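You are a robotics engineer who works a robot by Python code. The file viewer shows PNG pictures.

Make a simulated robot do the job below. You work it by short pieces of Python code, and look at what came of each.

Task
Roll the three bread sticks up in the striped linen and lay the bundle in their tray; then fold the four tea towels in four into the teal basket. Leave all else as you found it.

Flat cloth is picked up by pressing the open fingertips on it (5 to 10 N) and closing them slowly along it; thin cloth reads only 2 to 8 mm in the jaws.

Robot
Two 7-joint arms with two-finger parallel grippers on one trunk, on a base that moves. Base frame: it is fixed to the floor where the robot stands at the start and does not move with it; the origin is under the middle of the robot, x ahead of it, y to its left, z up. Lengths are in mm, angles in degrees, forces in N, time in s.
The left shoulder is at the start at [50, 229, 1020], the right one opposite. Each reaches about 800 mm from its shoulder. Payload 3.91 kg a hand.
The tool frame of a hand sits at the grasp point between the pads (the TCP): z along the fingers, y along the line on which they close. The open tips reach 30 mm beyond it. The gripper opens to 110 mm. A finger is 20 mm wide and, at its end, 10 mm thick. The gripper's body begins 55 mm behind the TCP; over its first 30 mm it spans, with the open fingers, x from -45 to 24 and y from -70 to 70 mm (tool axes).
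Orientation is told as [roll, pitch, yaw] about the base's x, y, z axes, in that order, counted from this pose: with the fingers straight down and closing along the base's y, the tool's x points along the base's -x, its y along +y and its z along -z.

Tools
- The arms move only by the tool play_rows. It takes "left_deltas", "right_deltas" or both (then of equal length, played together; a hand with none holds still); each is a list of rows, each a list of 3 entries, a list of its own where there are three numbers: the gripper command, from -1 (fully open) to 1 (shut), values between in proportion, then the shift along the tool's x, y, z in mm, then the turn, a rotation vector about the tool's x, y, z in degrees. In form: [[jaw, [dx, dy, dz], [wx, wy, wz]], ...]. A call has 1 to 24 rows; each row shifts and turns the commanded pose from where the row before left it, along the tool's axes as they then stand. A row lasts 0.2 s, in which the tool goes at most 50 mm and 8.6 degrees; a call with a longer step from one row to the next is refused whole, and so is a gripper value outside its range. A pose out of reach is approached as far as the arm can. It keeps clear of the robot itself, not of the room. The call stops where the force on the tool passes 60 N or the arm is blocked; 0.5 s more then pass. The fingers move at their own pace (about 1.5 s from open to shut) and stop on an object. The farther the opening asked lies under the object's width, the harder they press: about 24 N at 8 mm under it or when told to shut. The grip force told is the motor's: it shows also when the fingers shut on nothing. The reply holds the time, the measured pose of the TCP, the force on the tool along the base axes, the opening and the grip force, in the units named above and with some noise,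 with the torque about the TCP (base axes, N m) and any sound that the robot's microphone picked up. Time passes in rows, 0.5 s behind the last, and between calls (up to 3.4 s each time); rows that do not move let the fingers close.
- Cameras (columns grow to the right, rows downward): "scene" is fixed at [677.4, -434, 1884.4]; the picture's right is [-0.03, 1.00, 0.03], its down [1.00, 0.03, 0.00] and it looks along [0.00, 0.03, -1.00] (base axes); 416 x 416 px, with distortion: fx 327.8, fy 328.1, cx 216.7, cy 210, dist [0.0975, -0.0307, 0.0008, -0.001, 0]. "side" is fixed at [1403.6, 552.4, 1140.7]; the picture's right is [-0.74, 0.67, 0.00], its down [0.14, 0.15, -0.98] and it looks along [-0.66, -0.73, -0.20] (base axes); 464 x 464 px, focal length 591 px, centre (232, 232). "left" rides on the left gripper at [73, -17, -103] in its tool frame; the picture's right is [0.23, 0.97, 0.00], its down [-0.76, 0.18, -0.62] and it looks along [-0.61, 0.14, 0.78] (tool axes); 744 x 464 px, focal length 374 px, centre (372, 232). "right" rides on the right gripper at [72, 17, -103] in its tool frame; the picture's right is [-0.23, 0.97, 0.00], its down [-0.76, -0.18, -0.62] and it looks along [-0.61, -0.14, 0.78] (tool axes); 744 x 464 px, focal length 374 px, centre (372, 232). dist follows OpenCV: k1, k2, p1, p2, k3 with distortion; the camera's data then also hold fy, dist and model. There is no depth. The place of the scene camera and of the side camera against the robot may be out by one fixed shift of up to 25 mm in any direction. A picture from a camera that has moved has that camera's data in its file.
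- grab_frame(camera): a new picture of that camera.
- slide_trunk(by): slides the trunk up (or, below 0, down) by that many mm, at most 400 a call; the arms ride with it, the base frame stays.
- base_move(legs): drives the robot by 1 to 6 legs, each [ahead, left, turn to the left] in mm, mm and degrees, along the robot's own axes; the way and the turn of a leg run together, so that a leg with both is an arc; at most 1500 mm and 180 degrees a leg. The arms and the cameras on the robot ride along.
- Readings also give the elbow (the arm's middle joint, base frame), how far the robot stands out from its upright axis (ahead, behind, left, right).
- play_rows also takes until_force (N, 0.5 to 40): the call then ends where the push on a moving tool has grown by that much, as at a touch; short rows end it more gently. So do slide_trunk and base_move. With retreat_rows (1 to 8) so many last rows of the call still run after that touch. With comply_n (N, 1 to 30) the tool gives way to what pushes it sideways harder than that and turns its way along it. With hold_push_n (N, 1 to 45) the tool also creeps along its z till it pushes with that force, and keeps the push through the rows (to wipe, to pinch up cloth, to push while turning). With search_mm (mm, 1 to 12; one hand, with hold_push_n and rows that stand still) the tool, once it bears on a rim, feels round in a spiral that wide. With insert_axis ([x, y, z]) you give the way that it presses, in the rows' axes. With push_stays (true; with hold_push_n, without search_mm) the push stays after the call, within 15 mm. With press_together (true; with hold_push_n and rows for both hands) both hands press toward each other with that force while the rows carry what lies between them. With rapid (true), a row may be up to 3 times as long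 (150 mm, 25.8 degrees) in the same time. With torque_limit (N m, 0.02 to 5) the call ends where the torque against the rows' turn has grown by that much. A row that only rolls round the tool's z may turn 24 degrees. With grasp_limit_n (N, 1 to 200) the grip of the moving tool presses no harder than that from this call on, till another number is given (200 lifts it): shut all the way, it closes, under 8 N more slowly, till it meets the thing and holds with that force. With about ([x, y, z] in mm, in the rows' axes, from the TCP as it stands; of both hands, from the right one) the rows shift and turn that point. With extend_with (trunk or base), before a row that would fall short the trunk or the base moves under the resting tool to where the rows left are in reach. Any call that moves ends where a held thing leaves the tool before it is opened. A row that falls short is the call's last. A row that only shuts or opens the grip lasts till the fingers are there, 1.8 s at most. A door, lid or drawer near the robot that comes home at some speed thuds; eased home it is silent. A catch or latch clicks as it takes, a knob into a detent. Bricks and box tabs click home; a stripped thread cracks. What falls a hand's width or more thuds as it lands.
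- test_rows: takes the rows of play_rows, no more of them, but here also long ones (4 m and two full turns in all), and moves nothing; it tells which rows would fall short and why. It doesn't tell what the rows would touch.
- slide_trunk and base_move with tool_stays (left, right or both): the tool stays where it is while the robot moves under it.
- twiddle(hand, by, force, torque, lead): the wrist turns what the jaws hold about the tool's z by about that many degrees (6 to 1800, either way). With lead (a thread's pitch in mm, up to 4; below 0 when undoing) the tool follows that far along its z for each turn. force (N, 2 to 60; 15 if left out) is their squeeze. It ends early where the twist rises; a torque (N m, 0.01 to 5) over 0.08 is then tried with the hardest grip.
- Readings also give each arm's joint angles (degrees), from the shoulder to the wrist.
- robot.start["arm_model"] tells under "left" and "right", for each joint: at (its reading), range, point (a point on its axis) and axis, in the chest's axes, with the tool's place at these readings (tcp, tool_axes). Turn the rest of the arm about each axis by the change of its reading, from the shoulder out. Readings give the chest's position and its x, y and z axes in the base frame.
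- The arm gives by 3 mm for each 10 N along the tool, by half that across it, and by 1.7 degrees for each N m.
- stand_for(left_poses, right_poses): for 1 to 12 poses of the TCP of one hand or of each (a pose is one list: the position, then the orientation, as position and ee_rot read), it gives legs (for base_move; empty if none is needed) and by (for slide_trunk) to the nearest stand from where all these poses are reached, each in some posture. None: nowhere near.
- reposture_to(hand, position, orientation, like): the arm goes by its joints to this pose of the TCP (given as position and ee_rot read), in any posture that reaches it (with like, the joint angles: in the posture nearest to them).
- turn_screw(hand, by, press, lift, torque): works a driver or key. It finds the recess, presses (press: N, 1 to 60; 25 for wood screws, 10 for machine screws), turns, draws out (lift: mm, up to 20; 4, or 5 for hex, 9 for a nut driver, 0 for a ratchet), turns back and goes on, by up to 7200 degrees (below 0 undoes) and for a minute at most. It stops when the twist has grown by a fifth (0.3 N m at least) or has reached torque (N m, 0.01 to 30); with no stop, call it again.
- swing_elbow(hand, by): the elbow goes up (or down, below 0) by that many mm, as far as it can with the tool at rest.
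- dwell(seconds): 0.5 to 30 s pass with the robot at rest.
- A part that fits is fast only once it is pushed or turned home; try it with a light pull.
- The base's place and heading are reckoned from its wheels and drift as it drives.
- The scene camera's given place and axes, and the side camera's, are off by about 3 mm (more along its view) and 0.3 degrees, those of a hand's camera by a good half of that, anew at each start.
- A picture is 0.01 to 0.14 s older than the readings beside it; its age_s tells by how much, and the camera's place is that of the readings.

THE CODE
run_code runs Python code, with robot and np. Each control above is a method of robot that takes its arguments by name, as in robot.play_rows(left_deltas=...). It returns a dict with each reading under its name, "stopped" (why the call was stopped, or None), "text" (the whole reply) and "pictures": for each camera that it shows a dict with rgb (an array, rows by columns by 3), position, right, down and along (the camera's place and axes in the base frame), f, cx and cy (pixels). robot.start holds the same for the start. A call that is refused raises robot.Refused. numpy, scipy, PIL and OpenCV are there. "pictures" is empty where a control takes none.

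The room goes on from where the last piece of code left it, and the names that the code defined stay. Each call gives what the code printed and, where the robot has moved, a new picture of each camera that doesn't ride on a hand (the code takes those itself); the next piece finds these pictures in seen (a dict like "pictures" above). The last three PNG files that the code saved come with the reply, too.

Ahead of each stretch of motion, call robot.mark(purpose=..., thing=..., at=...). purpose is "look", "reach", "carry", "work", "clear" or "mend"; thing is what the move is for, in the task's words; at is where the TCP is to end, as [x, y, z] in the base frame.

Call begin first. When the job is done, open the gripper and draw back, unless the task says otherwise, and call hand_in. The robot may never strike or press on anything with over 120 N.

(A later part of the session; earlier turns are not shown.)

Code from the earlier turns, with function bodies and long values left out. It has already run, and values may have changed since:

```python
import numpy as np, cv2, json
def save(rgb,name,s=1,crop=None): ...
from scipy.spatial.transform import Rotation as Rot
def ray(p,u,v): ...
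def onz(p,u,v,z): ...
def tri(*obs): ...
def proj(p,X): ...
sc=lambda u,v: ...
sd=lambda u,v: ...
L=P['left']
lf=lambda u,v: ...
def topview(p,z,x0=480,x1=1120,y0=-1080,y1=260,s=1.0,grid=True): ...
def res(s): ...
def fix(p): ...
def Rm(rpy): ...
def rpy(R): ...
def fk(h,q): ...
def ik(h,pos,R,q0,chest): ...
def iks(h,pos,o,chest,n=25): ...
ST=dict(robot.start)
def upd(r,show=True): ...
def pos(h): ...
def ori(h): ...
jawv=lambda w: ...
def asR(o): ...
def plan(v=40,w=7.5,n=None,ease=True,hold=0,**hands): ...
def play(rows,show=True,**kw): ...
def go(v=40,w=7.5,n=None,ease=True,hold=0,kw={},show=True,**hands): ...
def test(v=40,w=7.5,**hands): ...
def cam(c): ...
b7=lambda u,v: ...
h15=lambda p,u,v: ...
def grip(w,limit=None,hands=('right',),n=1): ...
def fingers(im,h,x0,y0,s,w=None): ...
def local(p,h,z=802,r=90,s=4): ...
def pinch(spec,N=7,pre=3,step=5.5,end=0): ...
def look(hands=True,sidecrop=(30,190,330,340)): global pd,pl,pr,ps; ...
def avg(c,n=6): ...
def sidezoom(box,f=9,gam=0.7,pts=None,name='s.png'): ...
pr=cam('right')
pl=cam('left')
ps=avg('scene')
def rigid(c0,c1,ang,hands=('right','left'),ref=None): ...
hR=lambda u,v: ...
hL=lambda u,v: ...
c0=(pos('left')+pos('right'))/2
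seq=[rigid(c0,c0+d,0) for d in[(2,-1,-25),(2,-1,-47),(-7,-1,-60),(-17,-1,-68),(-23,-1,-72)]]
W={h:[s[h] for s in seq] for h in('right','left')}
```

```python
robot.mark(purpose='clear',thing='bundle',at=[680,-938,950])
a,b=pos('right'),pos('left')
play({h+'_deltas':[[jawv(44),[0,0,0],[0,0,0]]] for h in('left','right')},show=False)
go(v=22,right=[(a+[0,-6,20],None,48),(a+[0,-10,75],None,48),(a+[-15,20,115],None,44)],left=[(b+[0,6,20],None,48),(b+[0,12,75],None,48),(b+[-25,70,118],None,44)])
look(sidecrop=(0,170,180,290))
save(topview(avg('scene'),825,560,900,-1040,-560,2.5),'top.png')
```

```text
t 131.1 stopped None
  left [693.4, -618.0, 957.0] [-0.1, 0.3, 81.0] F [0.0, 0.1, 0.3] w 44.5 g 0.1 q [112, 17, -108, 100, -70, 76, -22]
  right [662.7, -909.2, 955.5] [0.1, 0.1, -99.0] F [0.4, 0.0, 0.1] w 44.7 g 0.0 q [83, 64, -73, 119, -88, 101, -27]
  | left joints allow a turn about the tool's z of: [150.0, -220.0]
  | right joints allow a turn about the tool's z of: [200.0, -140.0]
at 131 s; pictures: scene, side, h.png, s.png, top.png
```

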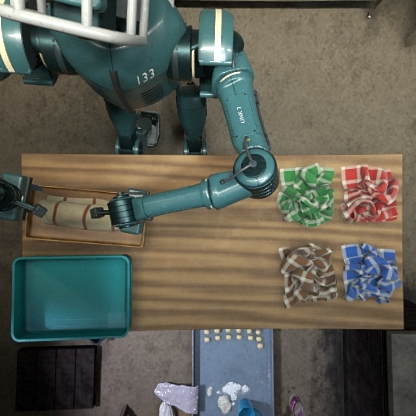

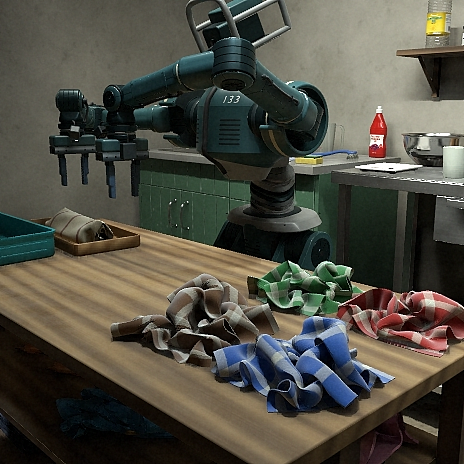

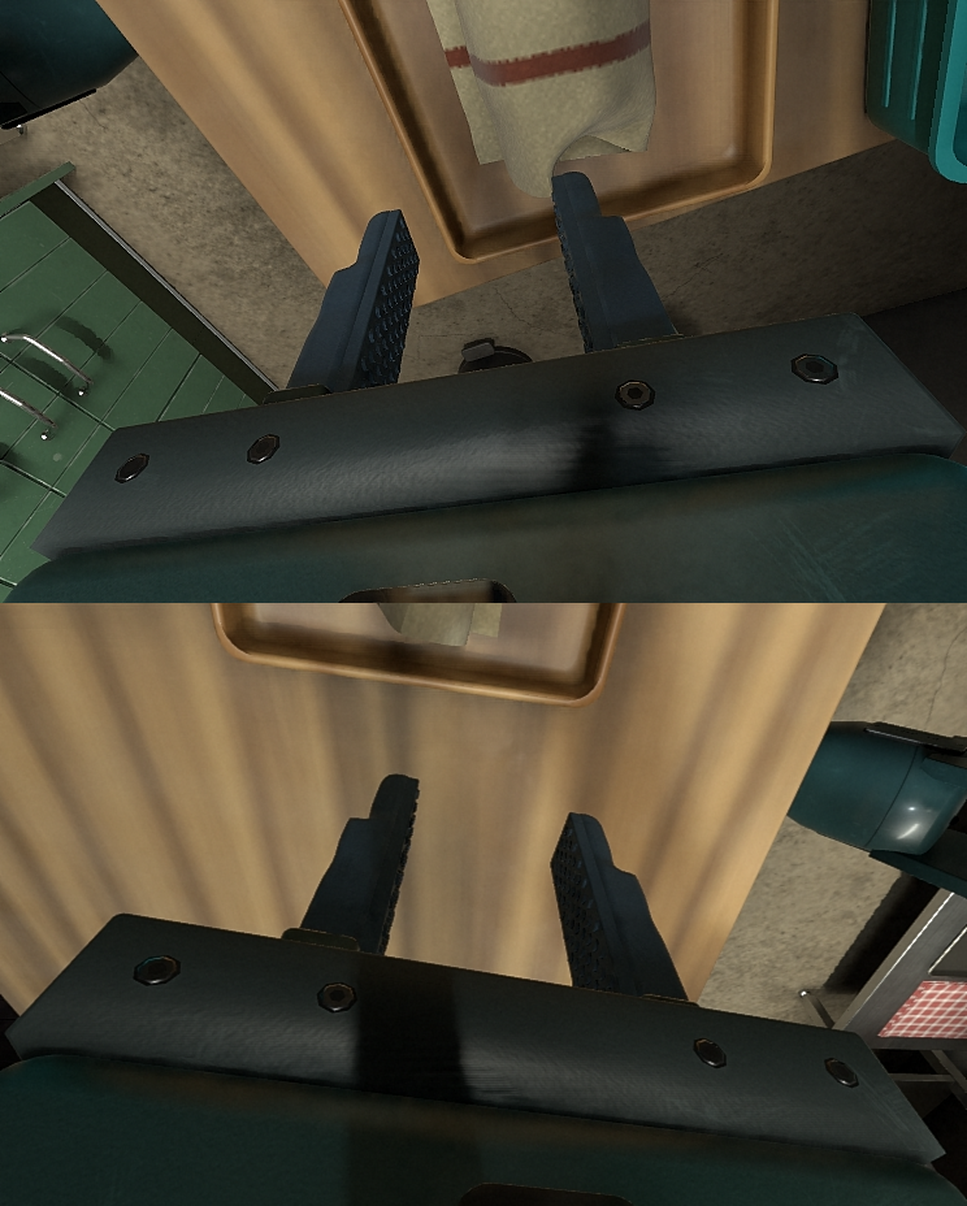

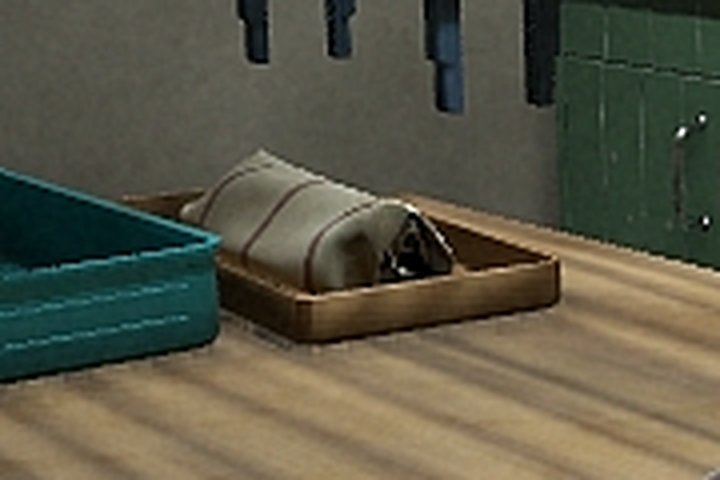

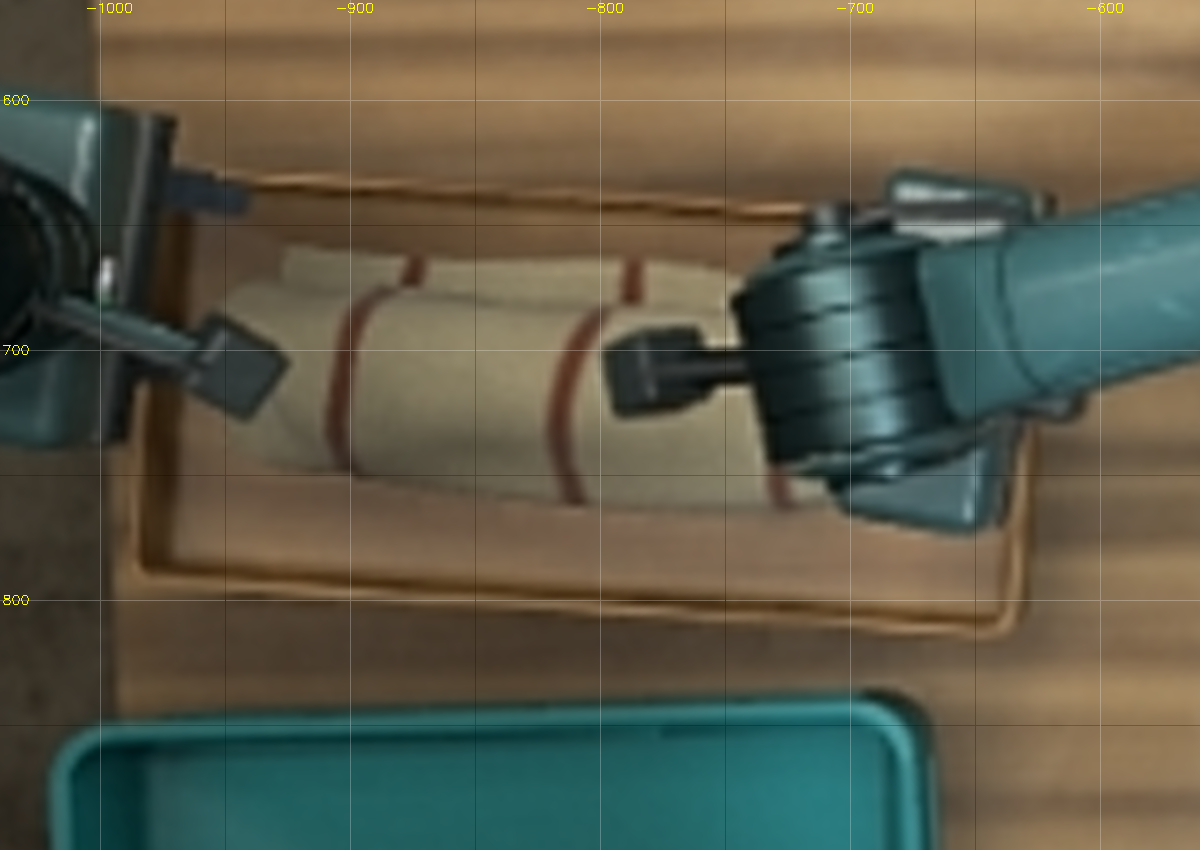

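```python
robot.mark(purpose='reach',thing='green tea towel',at=[572,-175,831])
upd(robot.base_move(legs=[[0,441,0.4]]));print(ST['robot x, y, heading'])
look(sidecrop=None)
sidezoom((35,195,150,262),f=10,gam=0.55)
save(topview(avg('scene'),825,560,900,-1040,-560,2.5),'top.png')
```

```text
t 135.5 stopped None
  left [699.9, -181.0, 956.6] [0.0, 0.2, 81.4] F [-0.1, 0.0, 0.2] w 44.5 g 0.0 q [112, 17, -108, 99, -70, 76, -22]
  right [671.1, -472.7, 954.9] [0.1, 0.1, -98.6] F [0.1, -0.2, 0.0] w 44.7 g 0.1 q [83, 64, -73, 118, -88, 101, -27]
[281.2, -203.8, -0.0]
at 135 s; pictures: scene, side, h.png, s.png, top.png
```

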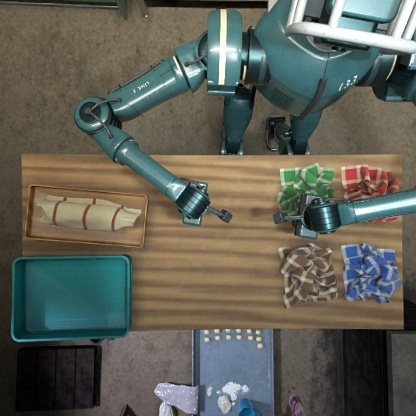

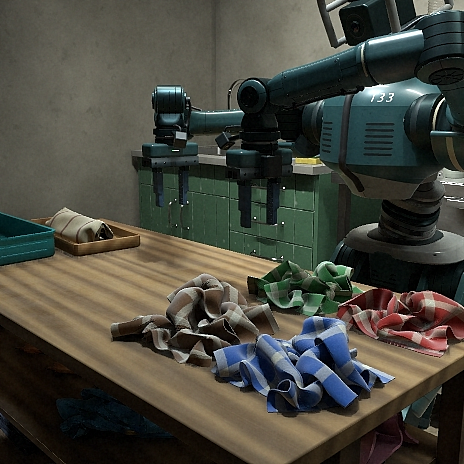

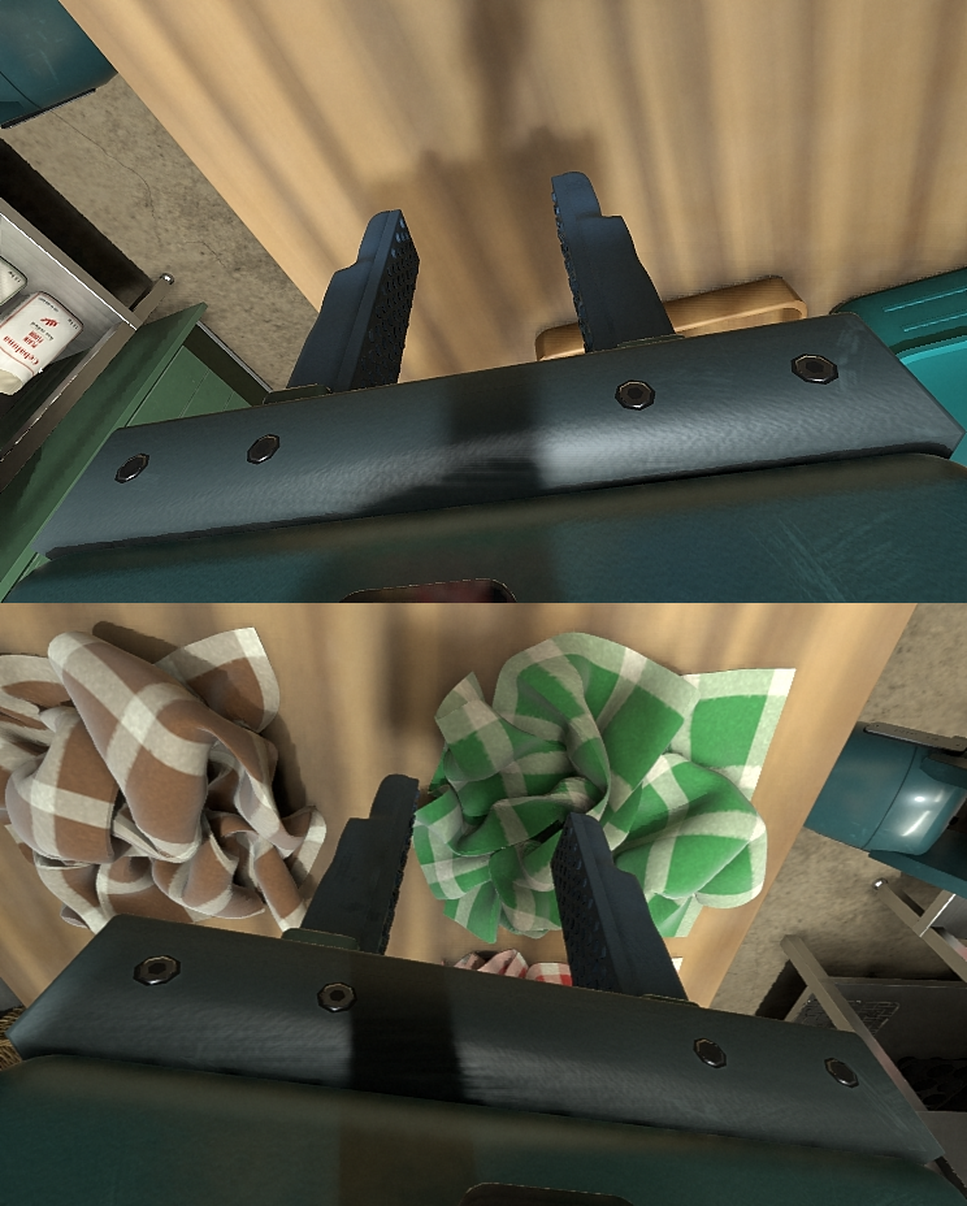

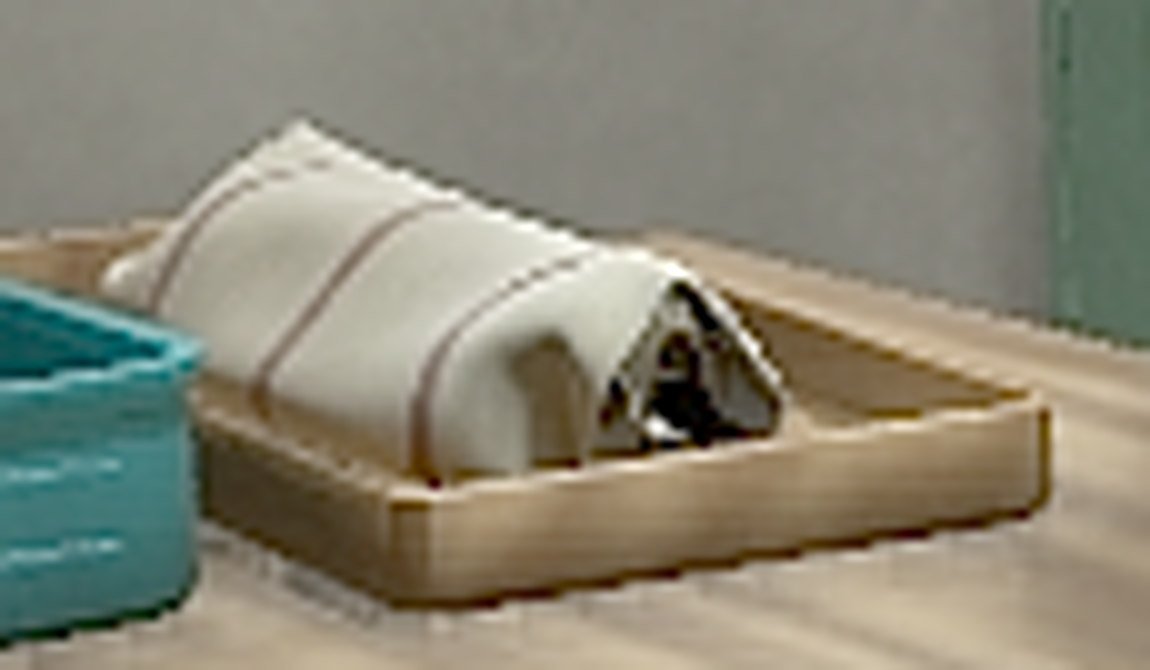

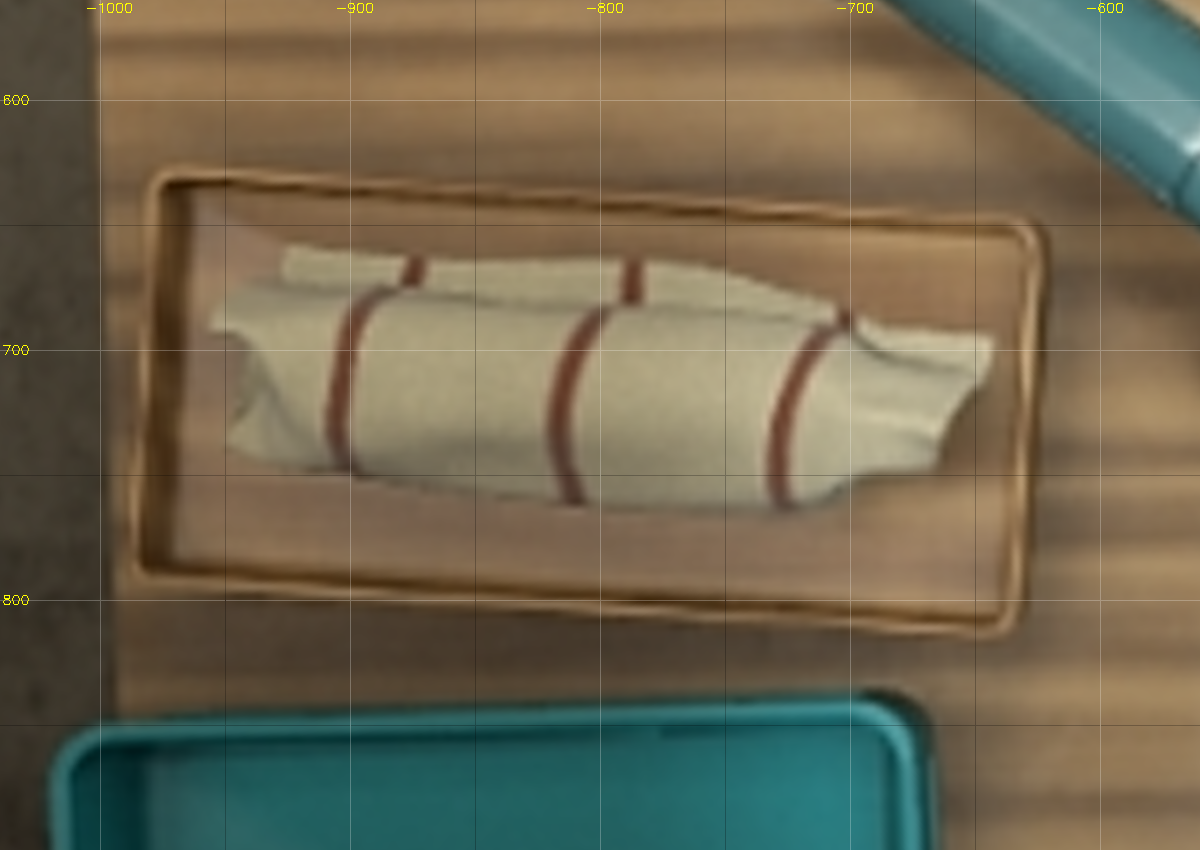

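```python
save(topview(pl,803,500,760,-240,20,4),'t.png')
save(topview(L,803,500,760,-240,220,3),'t2.png')
```

```text
at 135 s; pictures: t.png, t2.png
```

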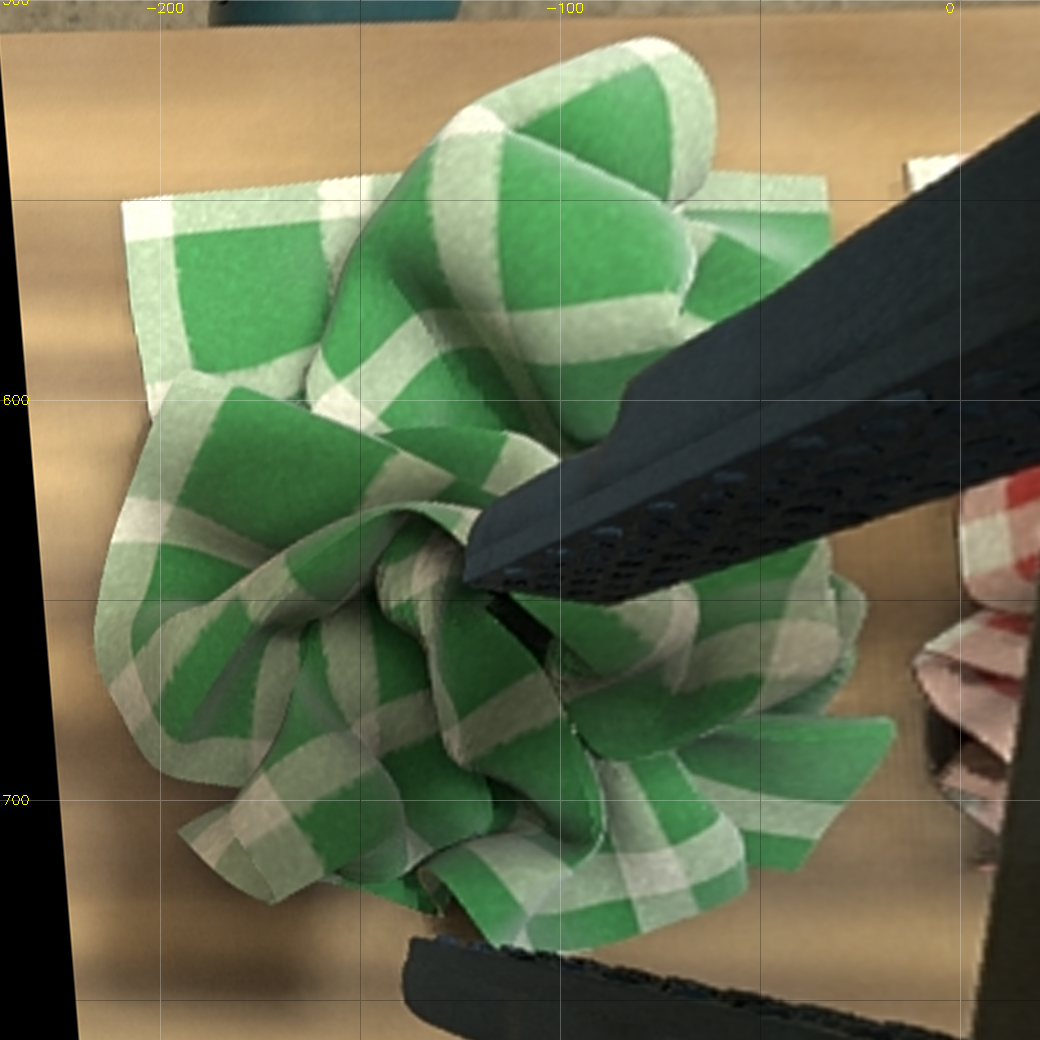

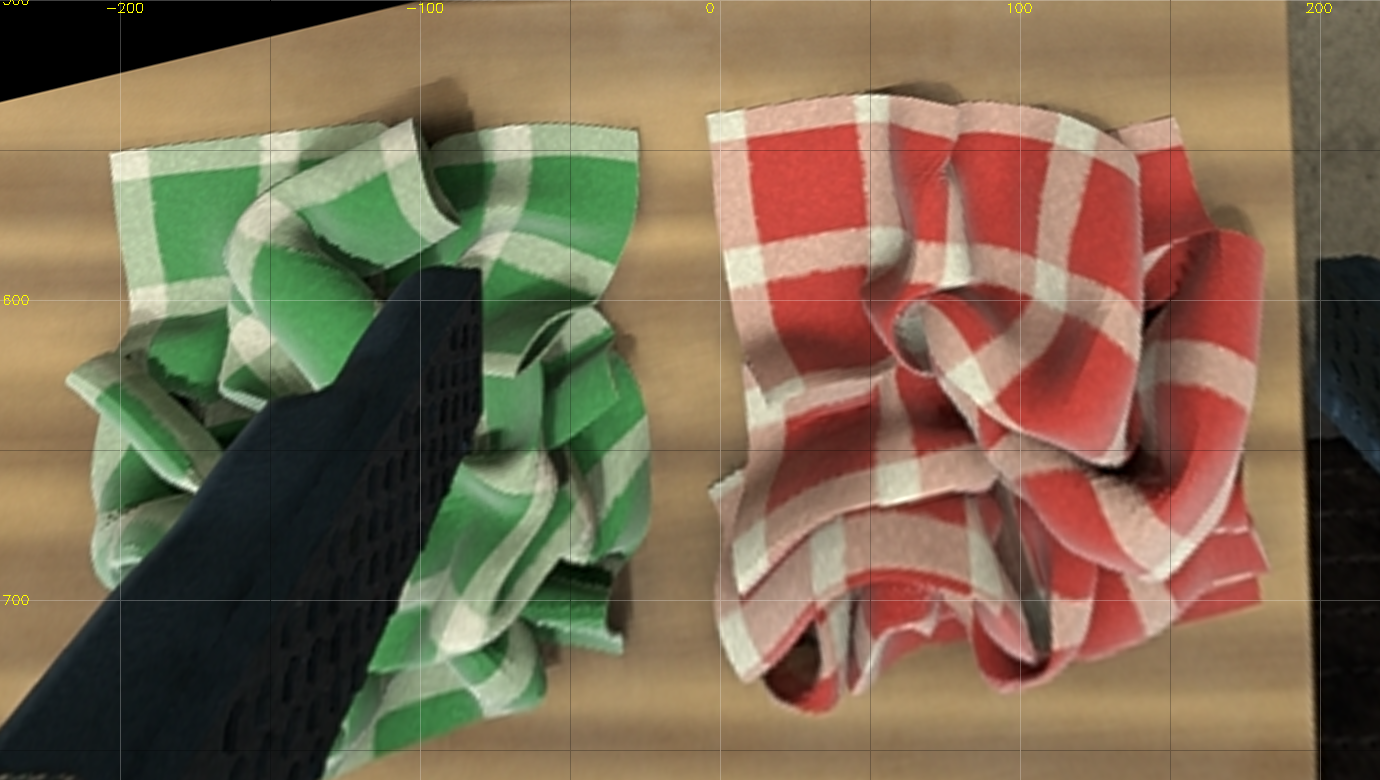

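```python
robot.mark(purpose='reach',thing='green tea towel, near right corner',at=[569,-188,833])
W=dict(right=[([600,-270,945],[0,0,-90],34),([570,-195,905],[0,0,-86],32),([568,-188,875],None,32)],
       left=[([610,-10,955],[0,0,88],34),([572,30,942],[0,0,90],32),([570,35,940],None,32)])
test(**W);go(**W)
look(sidecrop=None)
save(np.hstack([local(pr,'right',z=803),topview(pl,803,480,660,-120,60,4)]),'t.png')
```

```text
11 rows: every row is in reach
t 138.0 stopped None
  left [569.3, 35.6, 939.8] [-0.2, 0.3, 89.8] F [-0.1, -0.2, 0.3] w 32.5 g 0.0 q [123, 68, -118, 142, -81, 82, -20]
  right [568.2, -187.1, 874.8] [-0.2, -0.1, -86.3] F [0.2, 0.1, 0.1] w 33.4 g 0.1 q [82, 13, -90, 119, -98, 92, 12]
  | left joints allow a turn about the tool's z of: [150.0, -190.0]
  | right joints allow a turn about the tool's z of: [160.0, -180.0]
at 138 s; pictures: scene, side, h.png, t.png
```

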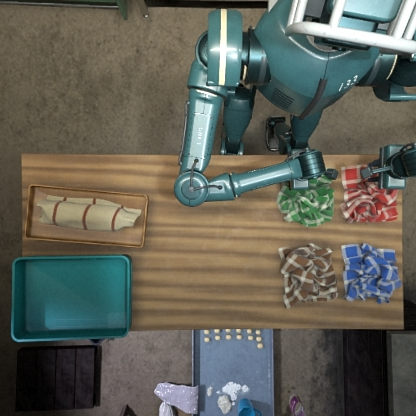

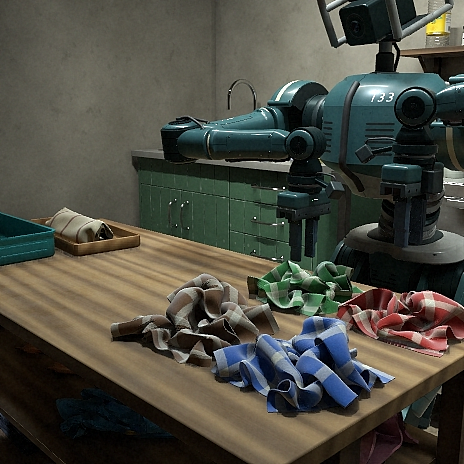

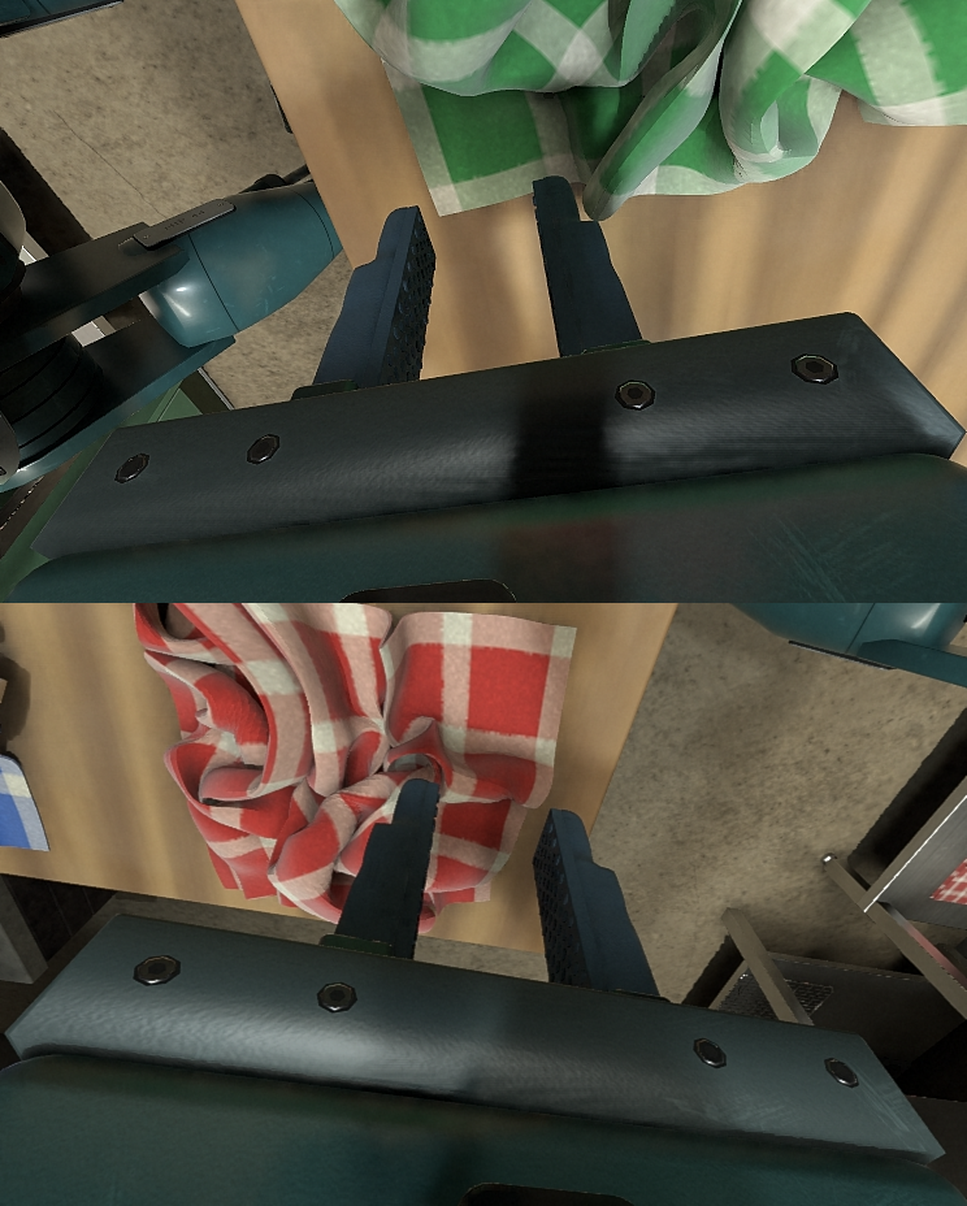

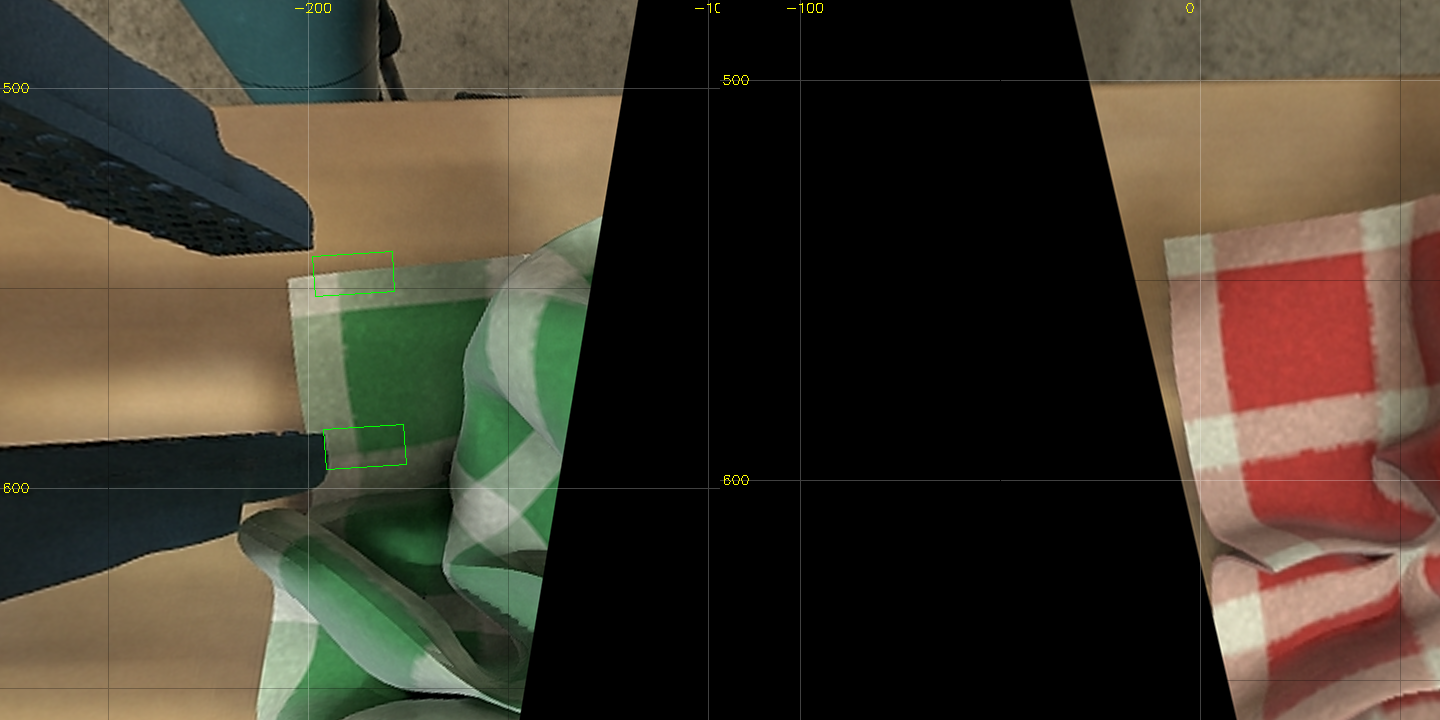

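```python
go(v=18,right=[([569,-184,835],[0,0,-85],32)],show=False)
pinch(dict(right=[4,0,0]),pre=4)
robot.mark(purpose='work',thing='green tea towel: draw the corner out',at=[572,-275,880])
go(v=22,right=[([571,-195,860],None,0),([570,-275,885],[0,0,-90],0)])
look(sidecrop=(200,200,400,340))
save(topview(ps,803,480,760,-340,40,3),'top.png')
```

```text
t 142.0 stopped None
  left [569.2, 35.5, 940.0] [-0.2, 0.2, 89.8] F [0.0, 0.0, 0.2] w 32.5 g 0.1 q [123, 68, -118, 141, -80, 82, -20]
  right [571.7, -183.7, 832.9] [0.2, 0.1, -84.5] F [-1.6, 0.6, 7.3] w 8.0 g 18.3 q [78, 12, -95, 117, -104, 88, 10]
  | right joints allow a turn about the tool's z of: [170.0, -180.0]
t 144.0 stopped None
  left [569.5, 35.4, 940.0] [-0.2, 0.2, 89.9] F [-0.1, -0.1, 0.2] w 32.5 g 0.0 q [123, 68, -118, 141, -80, 82, -20]
  right [571.3, -276.0, 882.7] [0.2, 0.2, -90.2] F [0.1, 0.1, -0.3] w 2.1 g 3.1 q [82, 31, -89, 132, -97, 92, 10]
  | right joints allow a turn about the tool's z of: [160.0, -180.0]
at 144 s; pictures: scene, side, h.png, s.png, top.png
```

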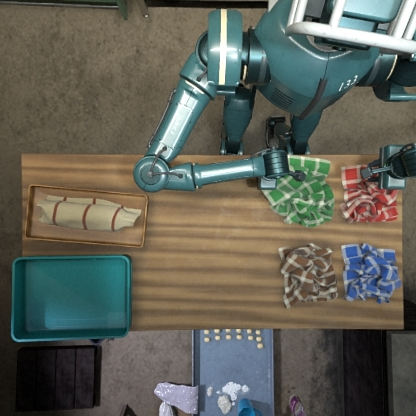

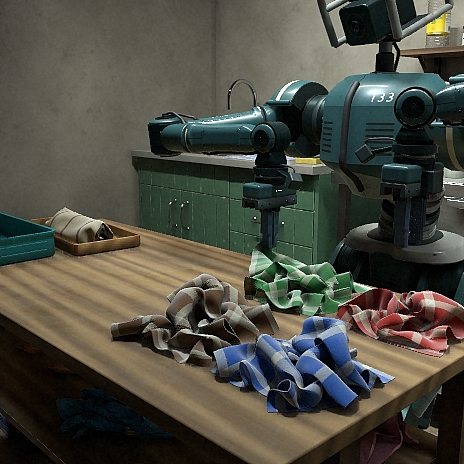

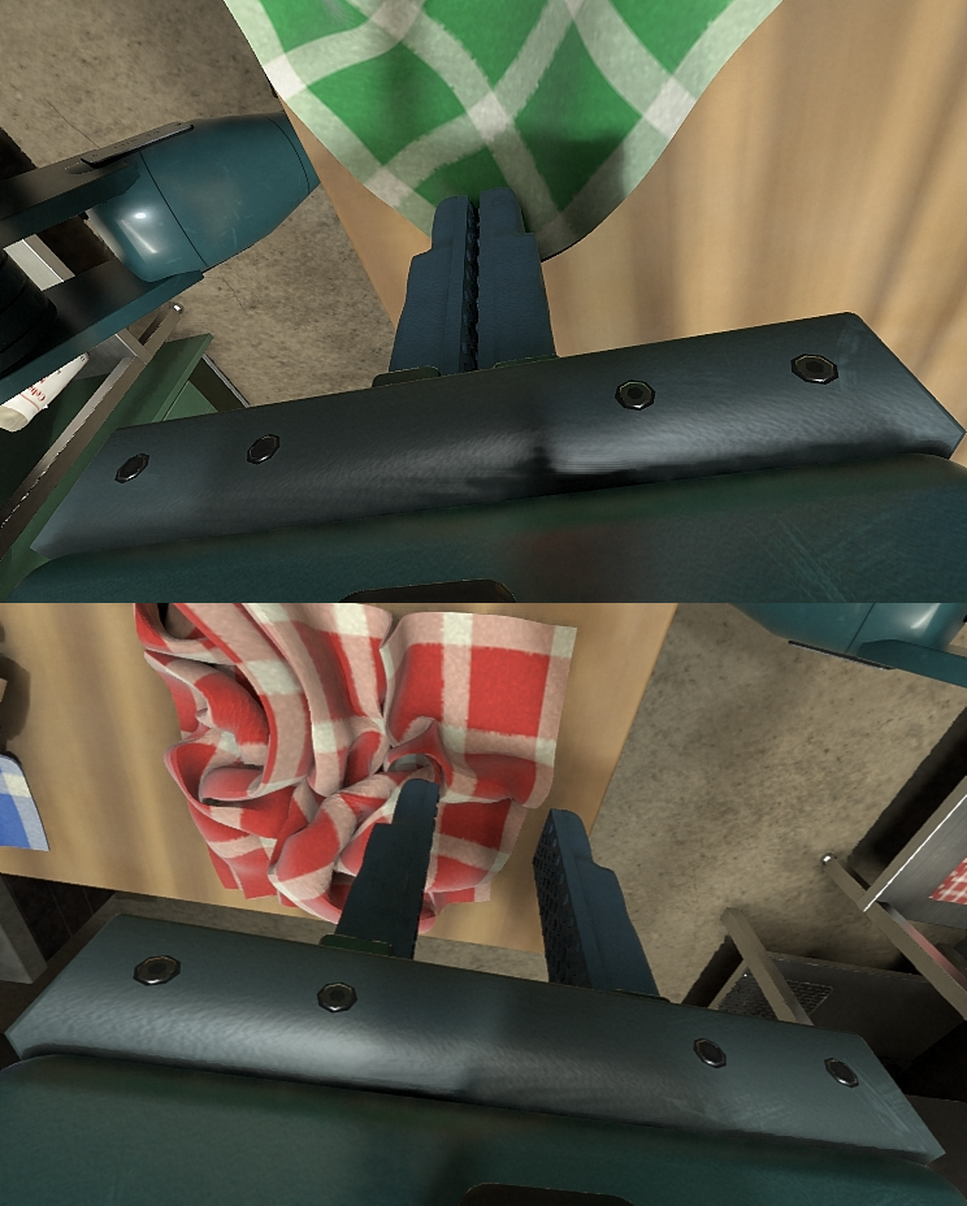

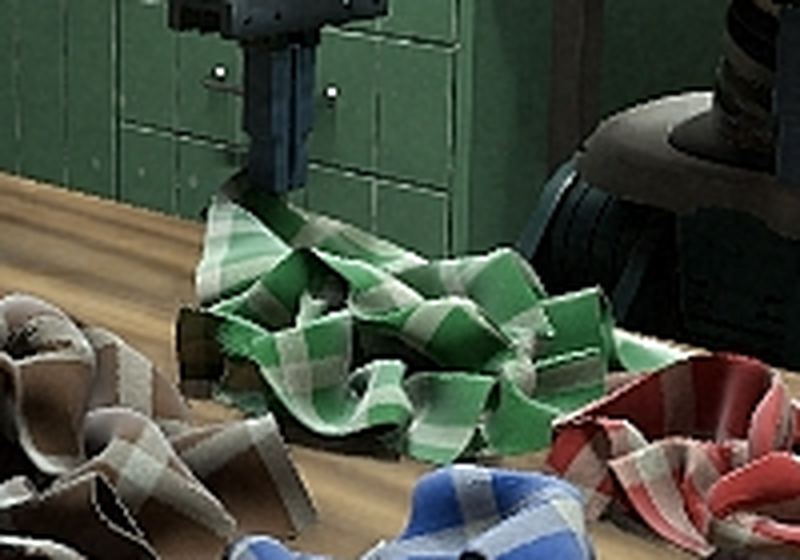

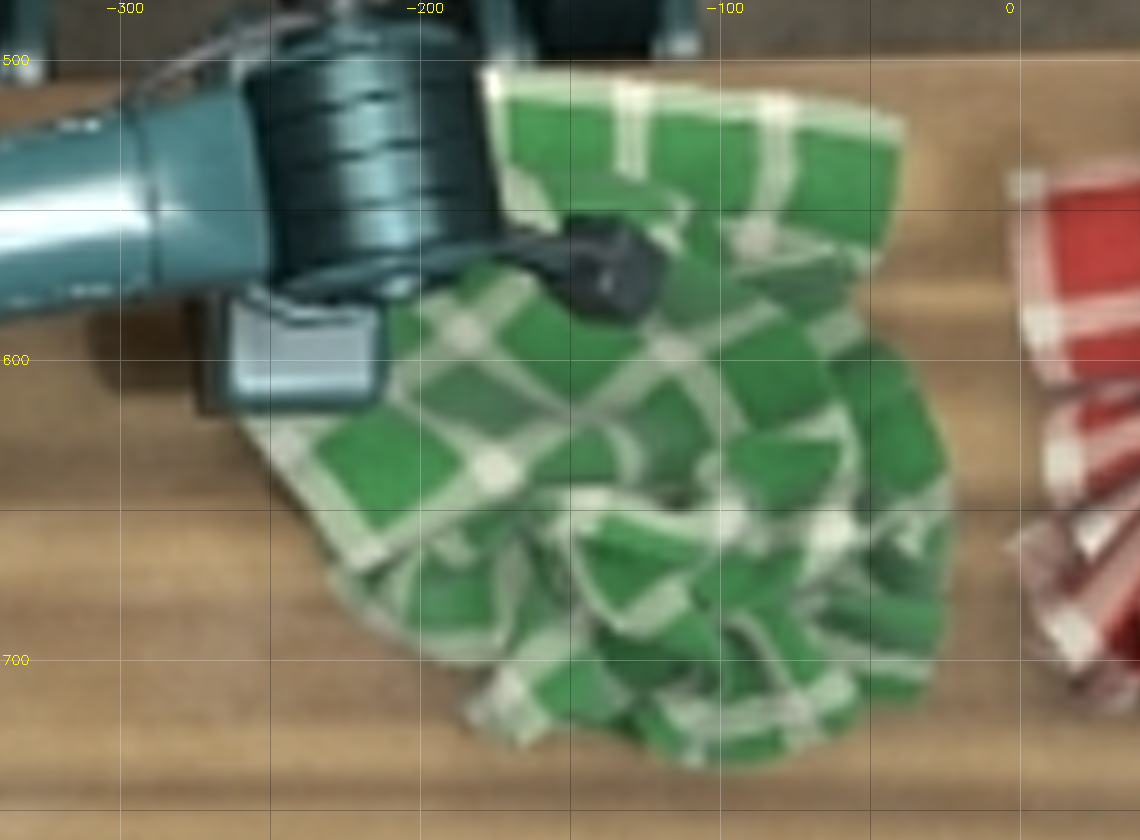

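```python
robot.mark(purpose='reach',thing='green tea towel, near left corner',at=[538,-66,831])
W=dict(left=[([545,-50,915],[0,0,85],32),([538,-66,868],[0,0,82],32)])
test(**W);go(v=30,**W)
look(sidecrop=None)
save(local(pl,'left',z=803),'t.png')
```

```text
6 rows: every row is in reach
t 145.9 stopped None
  left [538.2, -66.1, 867.0] [0.3, -0.2, 82.2] F [-0.1, 0.1, 0.2] w 32.5 g 0.1 q [109, 39, -120, 143, -95, 68, 3]
  right [571.4, -275.6, 882.7] [0.1, 0.1, -90.1] F [0.2, 0.1, -0.3] w 2.1 g 3.7 q [82, 31, -89, 132, -97, 92, 10]
  | left joints allow a turn about the tool's z of: [170.0, -170.0]
at 146 s; pictures: scene, side, h.png, t.png
```

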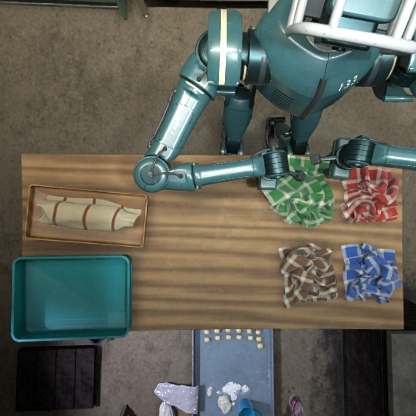

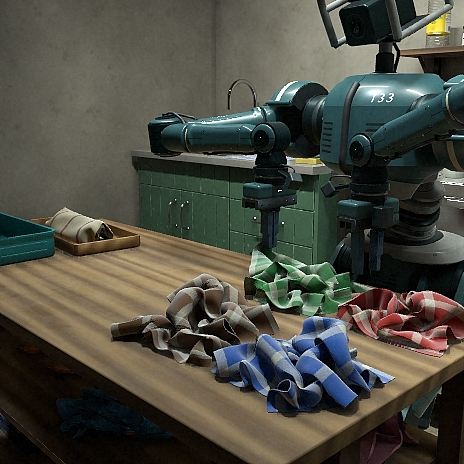

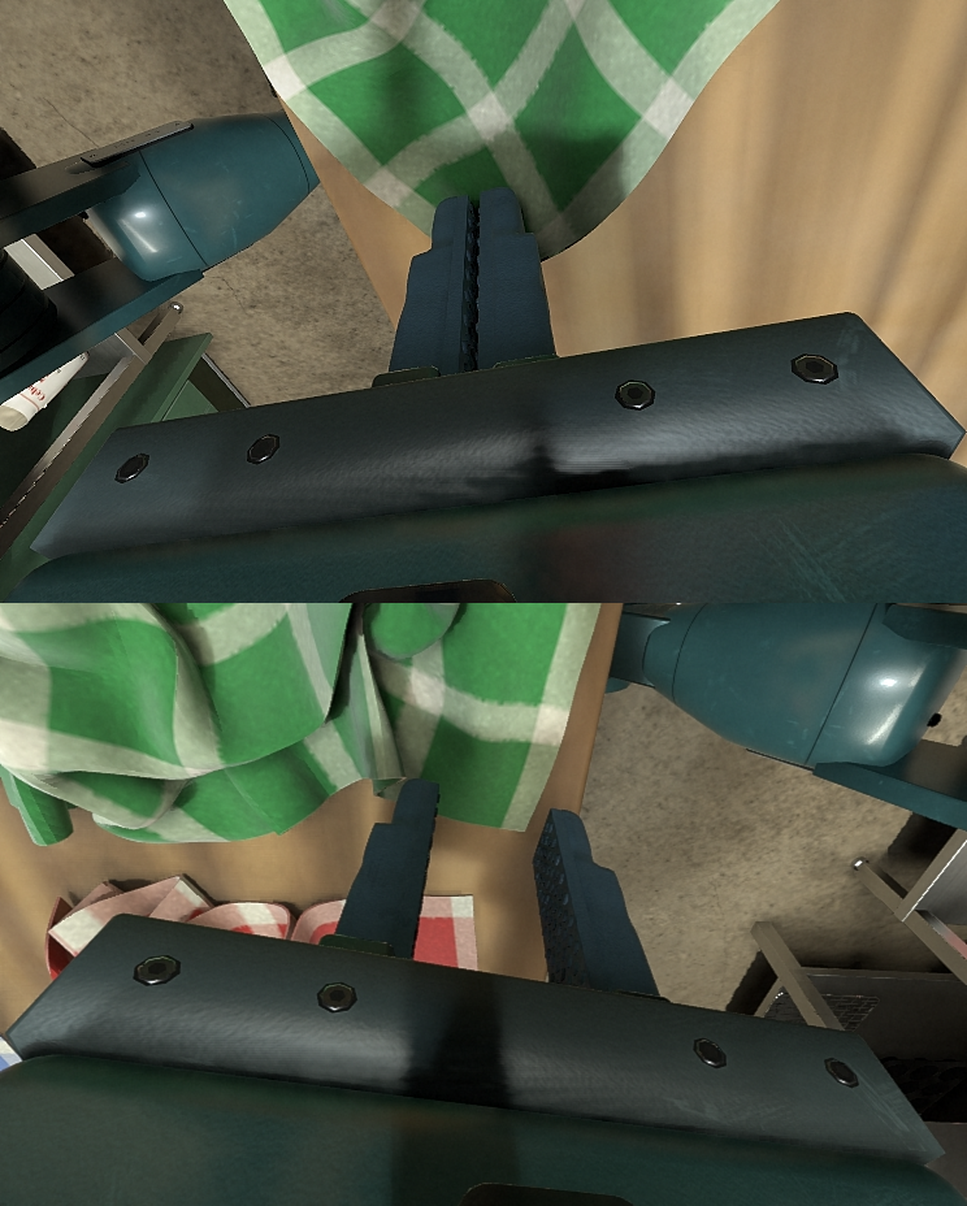

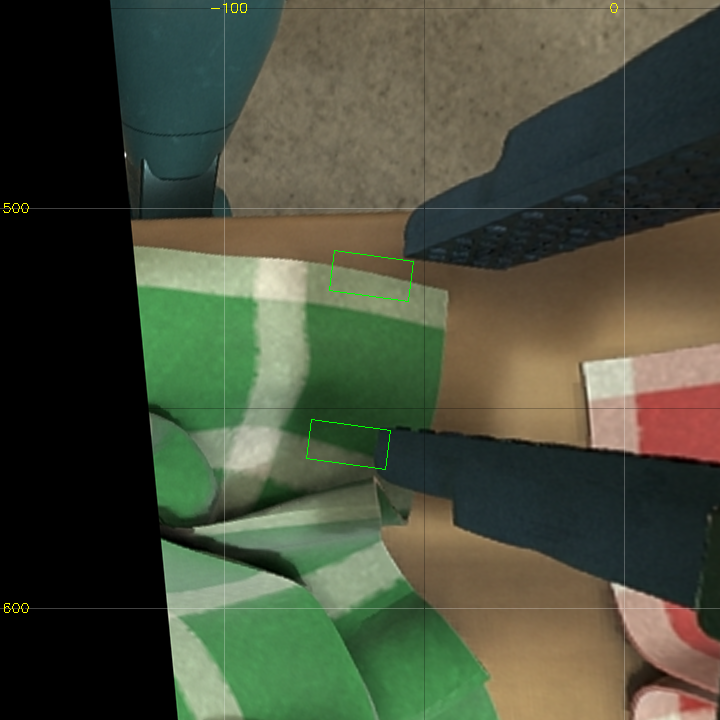

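```python
go(v=18,left=[([539.5,-66,833],None,32)],show=False)
pinch(dict(left=[3,0,0]),pre=4)
look(sidecrop=None)
```

```text
t 155.1 stopped None
  left [542.7, -66.4, 830.9] [-0.1, -0.2, 82.1] F [0.1, 0.3, 5.5] w 3.2 g 6.0 q [103, 37, -124, 140, -104, 66, 5]
  right [570.9, -275.9, 882.6] [0.2, 0.2, -90.1] F [0.2, 0.1, -0.4] w 2.1 g 3.3 q [82, 31, -89, 132, -97, 92, 10]
  | left joints allow a turn about the tool's z of: [180.0, -170.0]
at 155 s; pictures: scene, side, h.png
```

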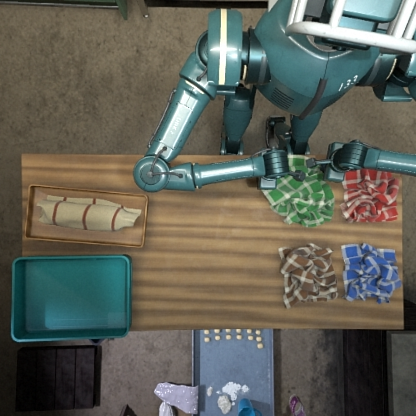

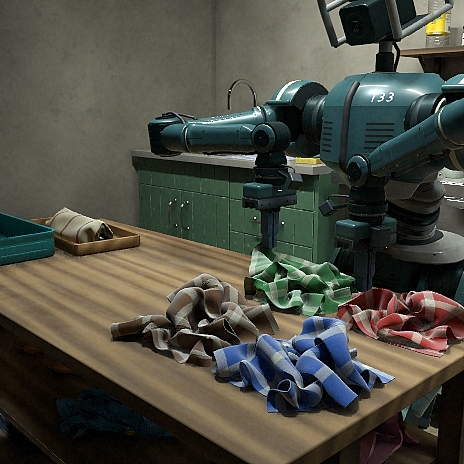

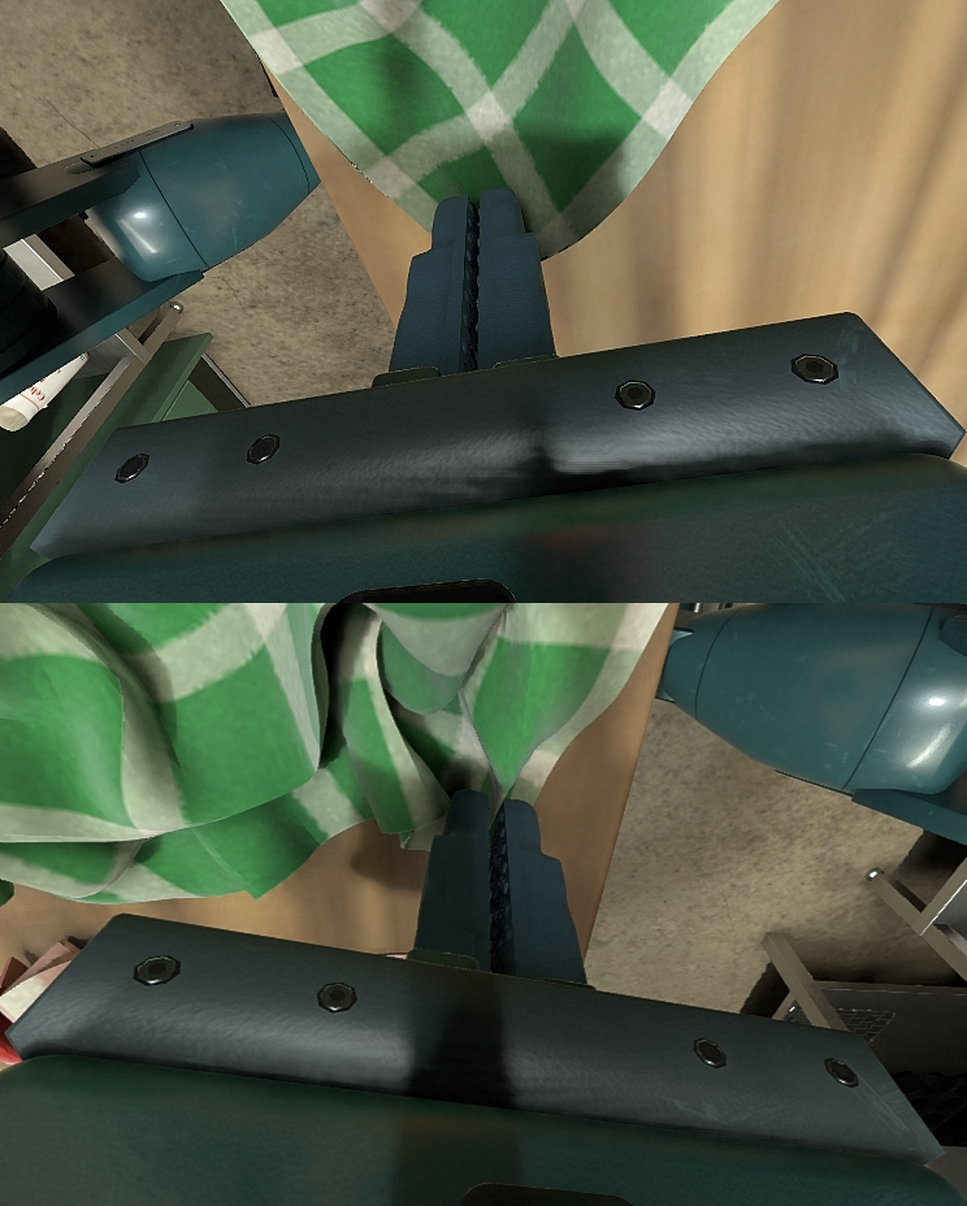

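```python
robot.mark(purpose='carry',thing='green tea towel: lift and spread it',at=[610,-522,1170])
W=dict(right=[([578,-310,945],[0,0,-90],0),([595,-400,1080],None,0),([610,-522,1170],None,0)],
       left=[([565,-75,935],[0,0,88],0),([595,-158,1078],[0,0,90],0),([610,-277,1168],None,0)])
test(v=28,**W)
```

```text
18 rows: every row is in reach
at 155 s; pictures: scene, side
```

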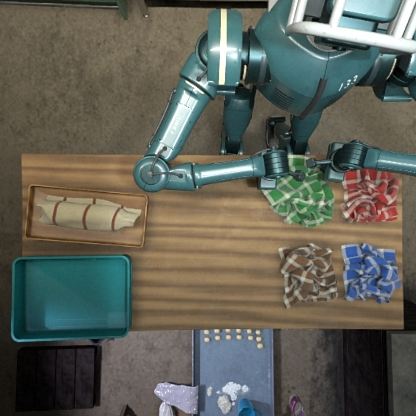

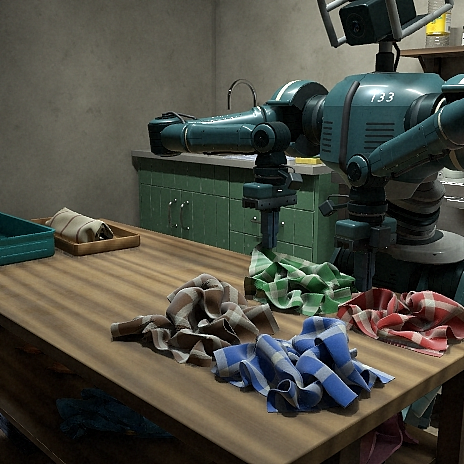

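```python
go(v=28,**W)
look(sidecrop=(60,0,340,320))
```

```text
t 159.2 stopped None
  left [612.3, -276.7, 1165.7] [0.4, -0.1, 90.2] F [-0.3, -1.5, 0.0] w 2.6 g 4.6 q [133, 2, -91, 82, -47, 96, -7]
  right [610.2, -521.0, 1170.8] [-0.3, -0.1, -90.1] F [0.3, 1.6, 0.0] w 2.1 g 2.9 q [148, 65, -108, 107, -56, 115, -44]
  | left joints allow a turn about the tool's z of: [170.0, -190.0]
  | right joints allow a turn about the tool's z of: [220.0, -120.0]
at 159 s; pictures: scene, side, h.png, s.png
```

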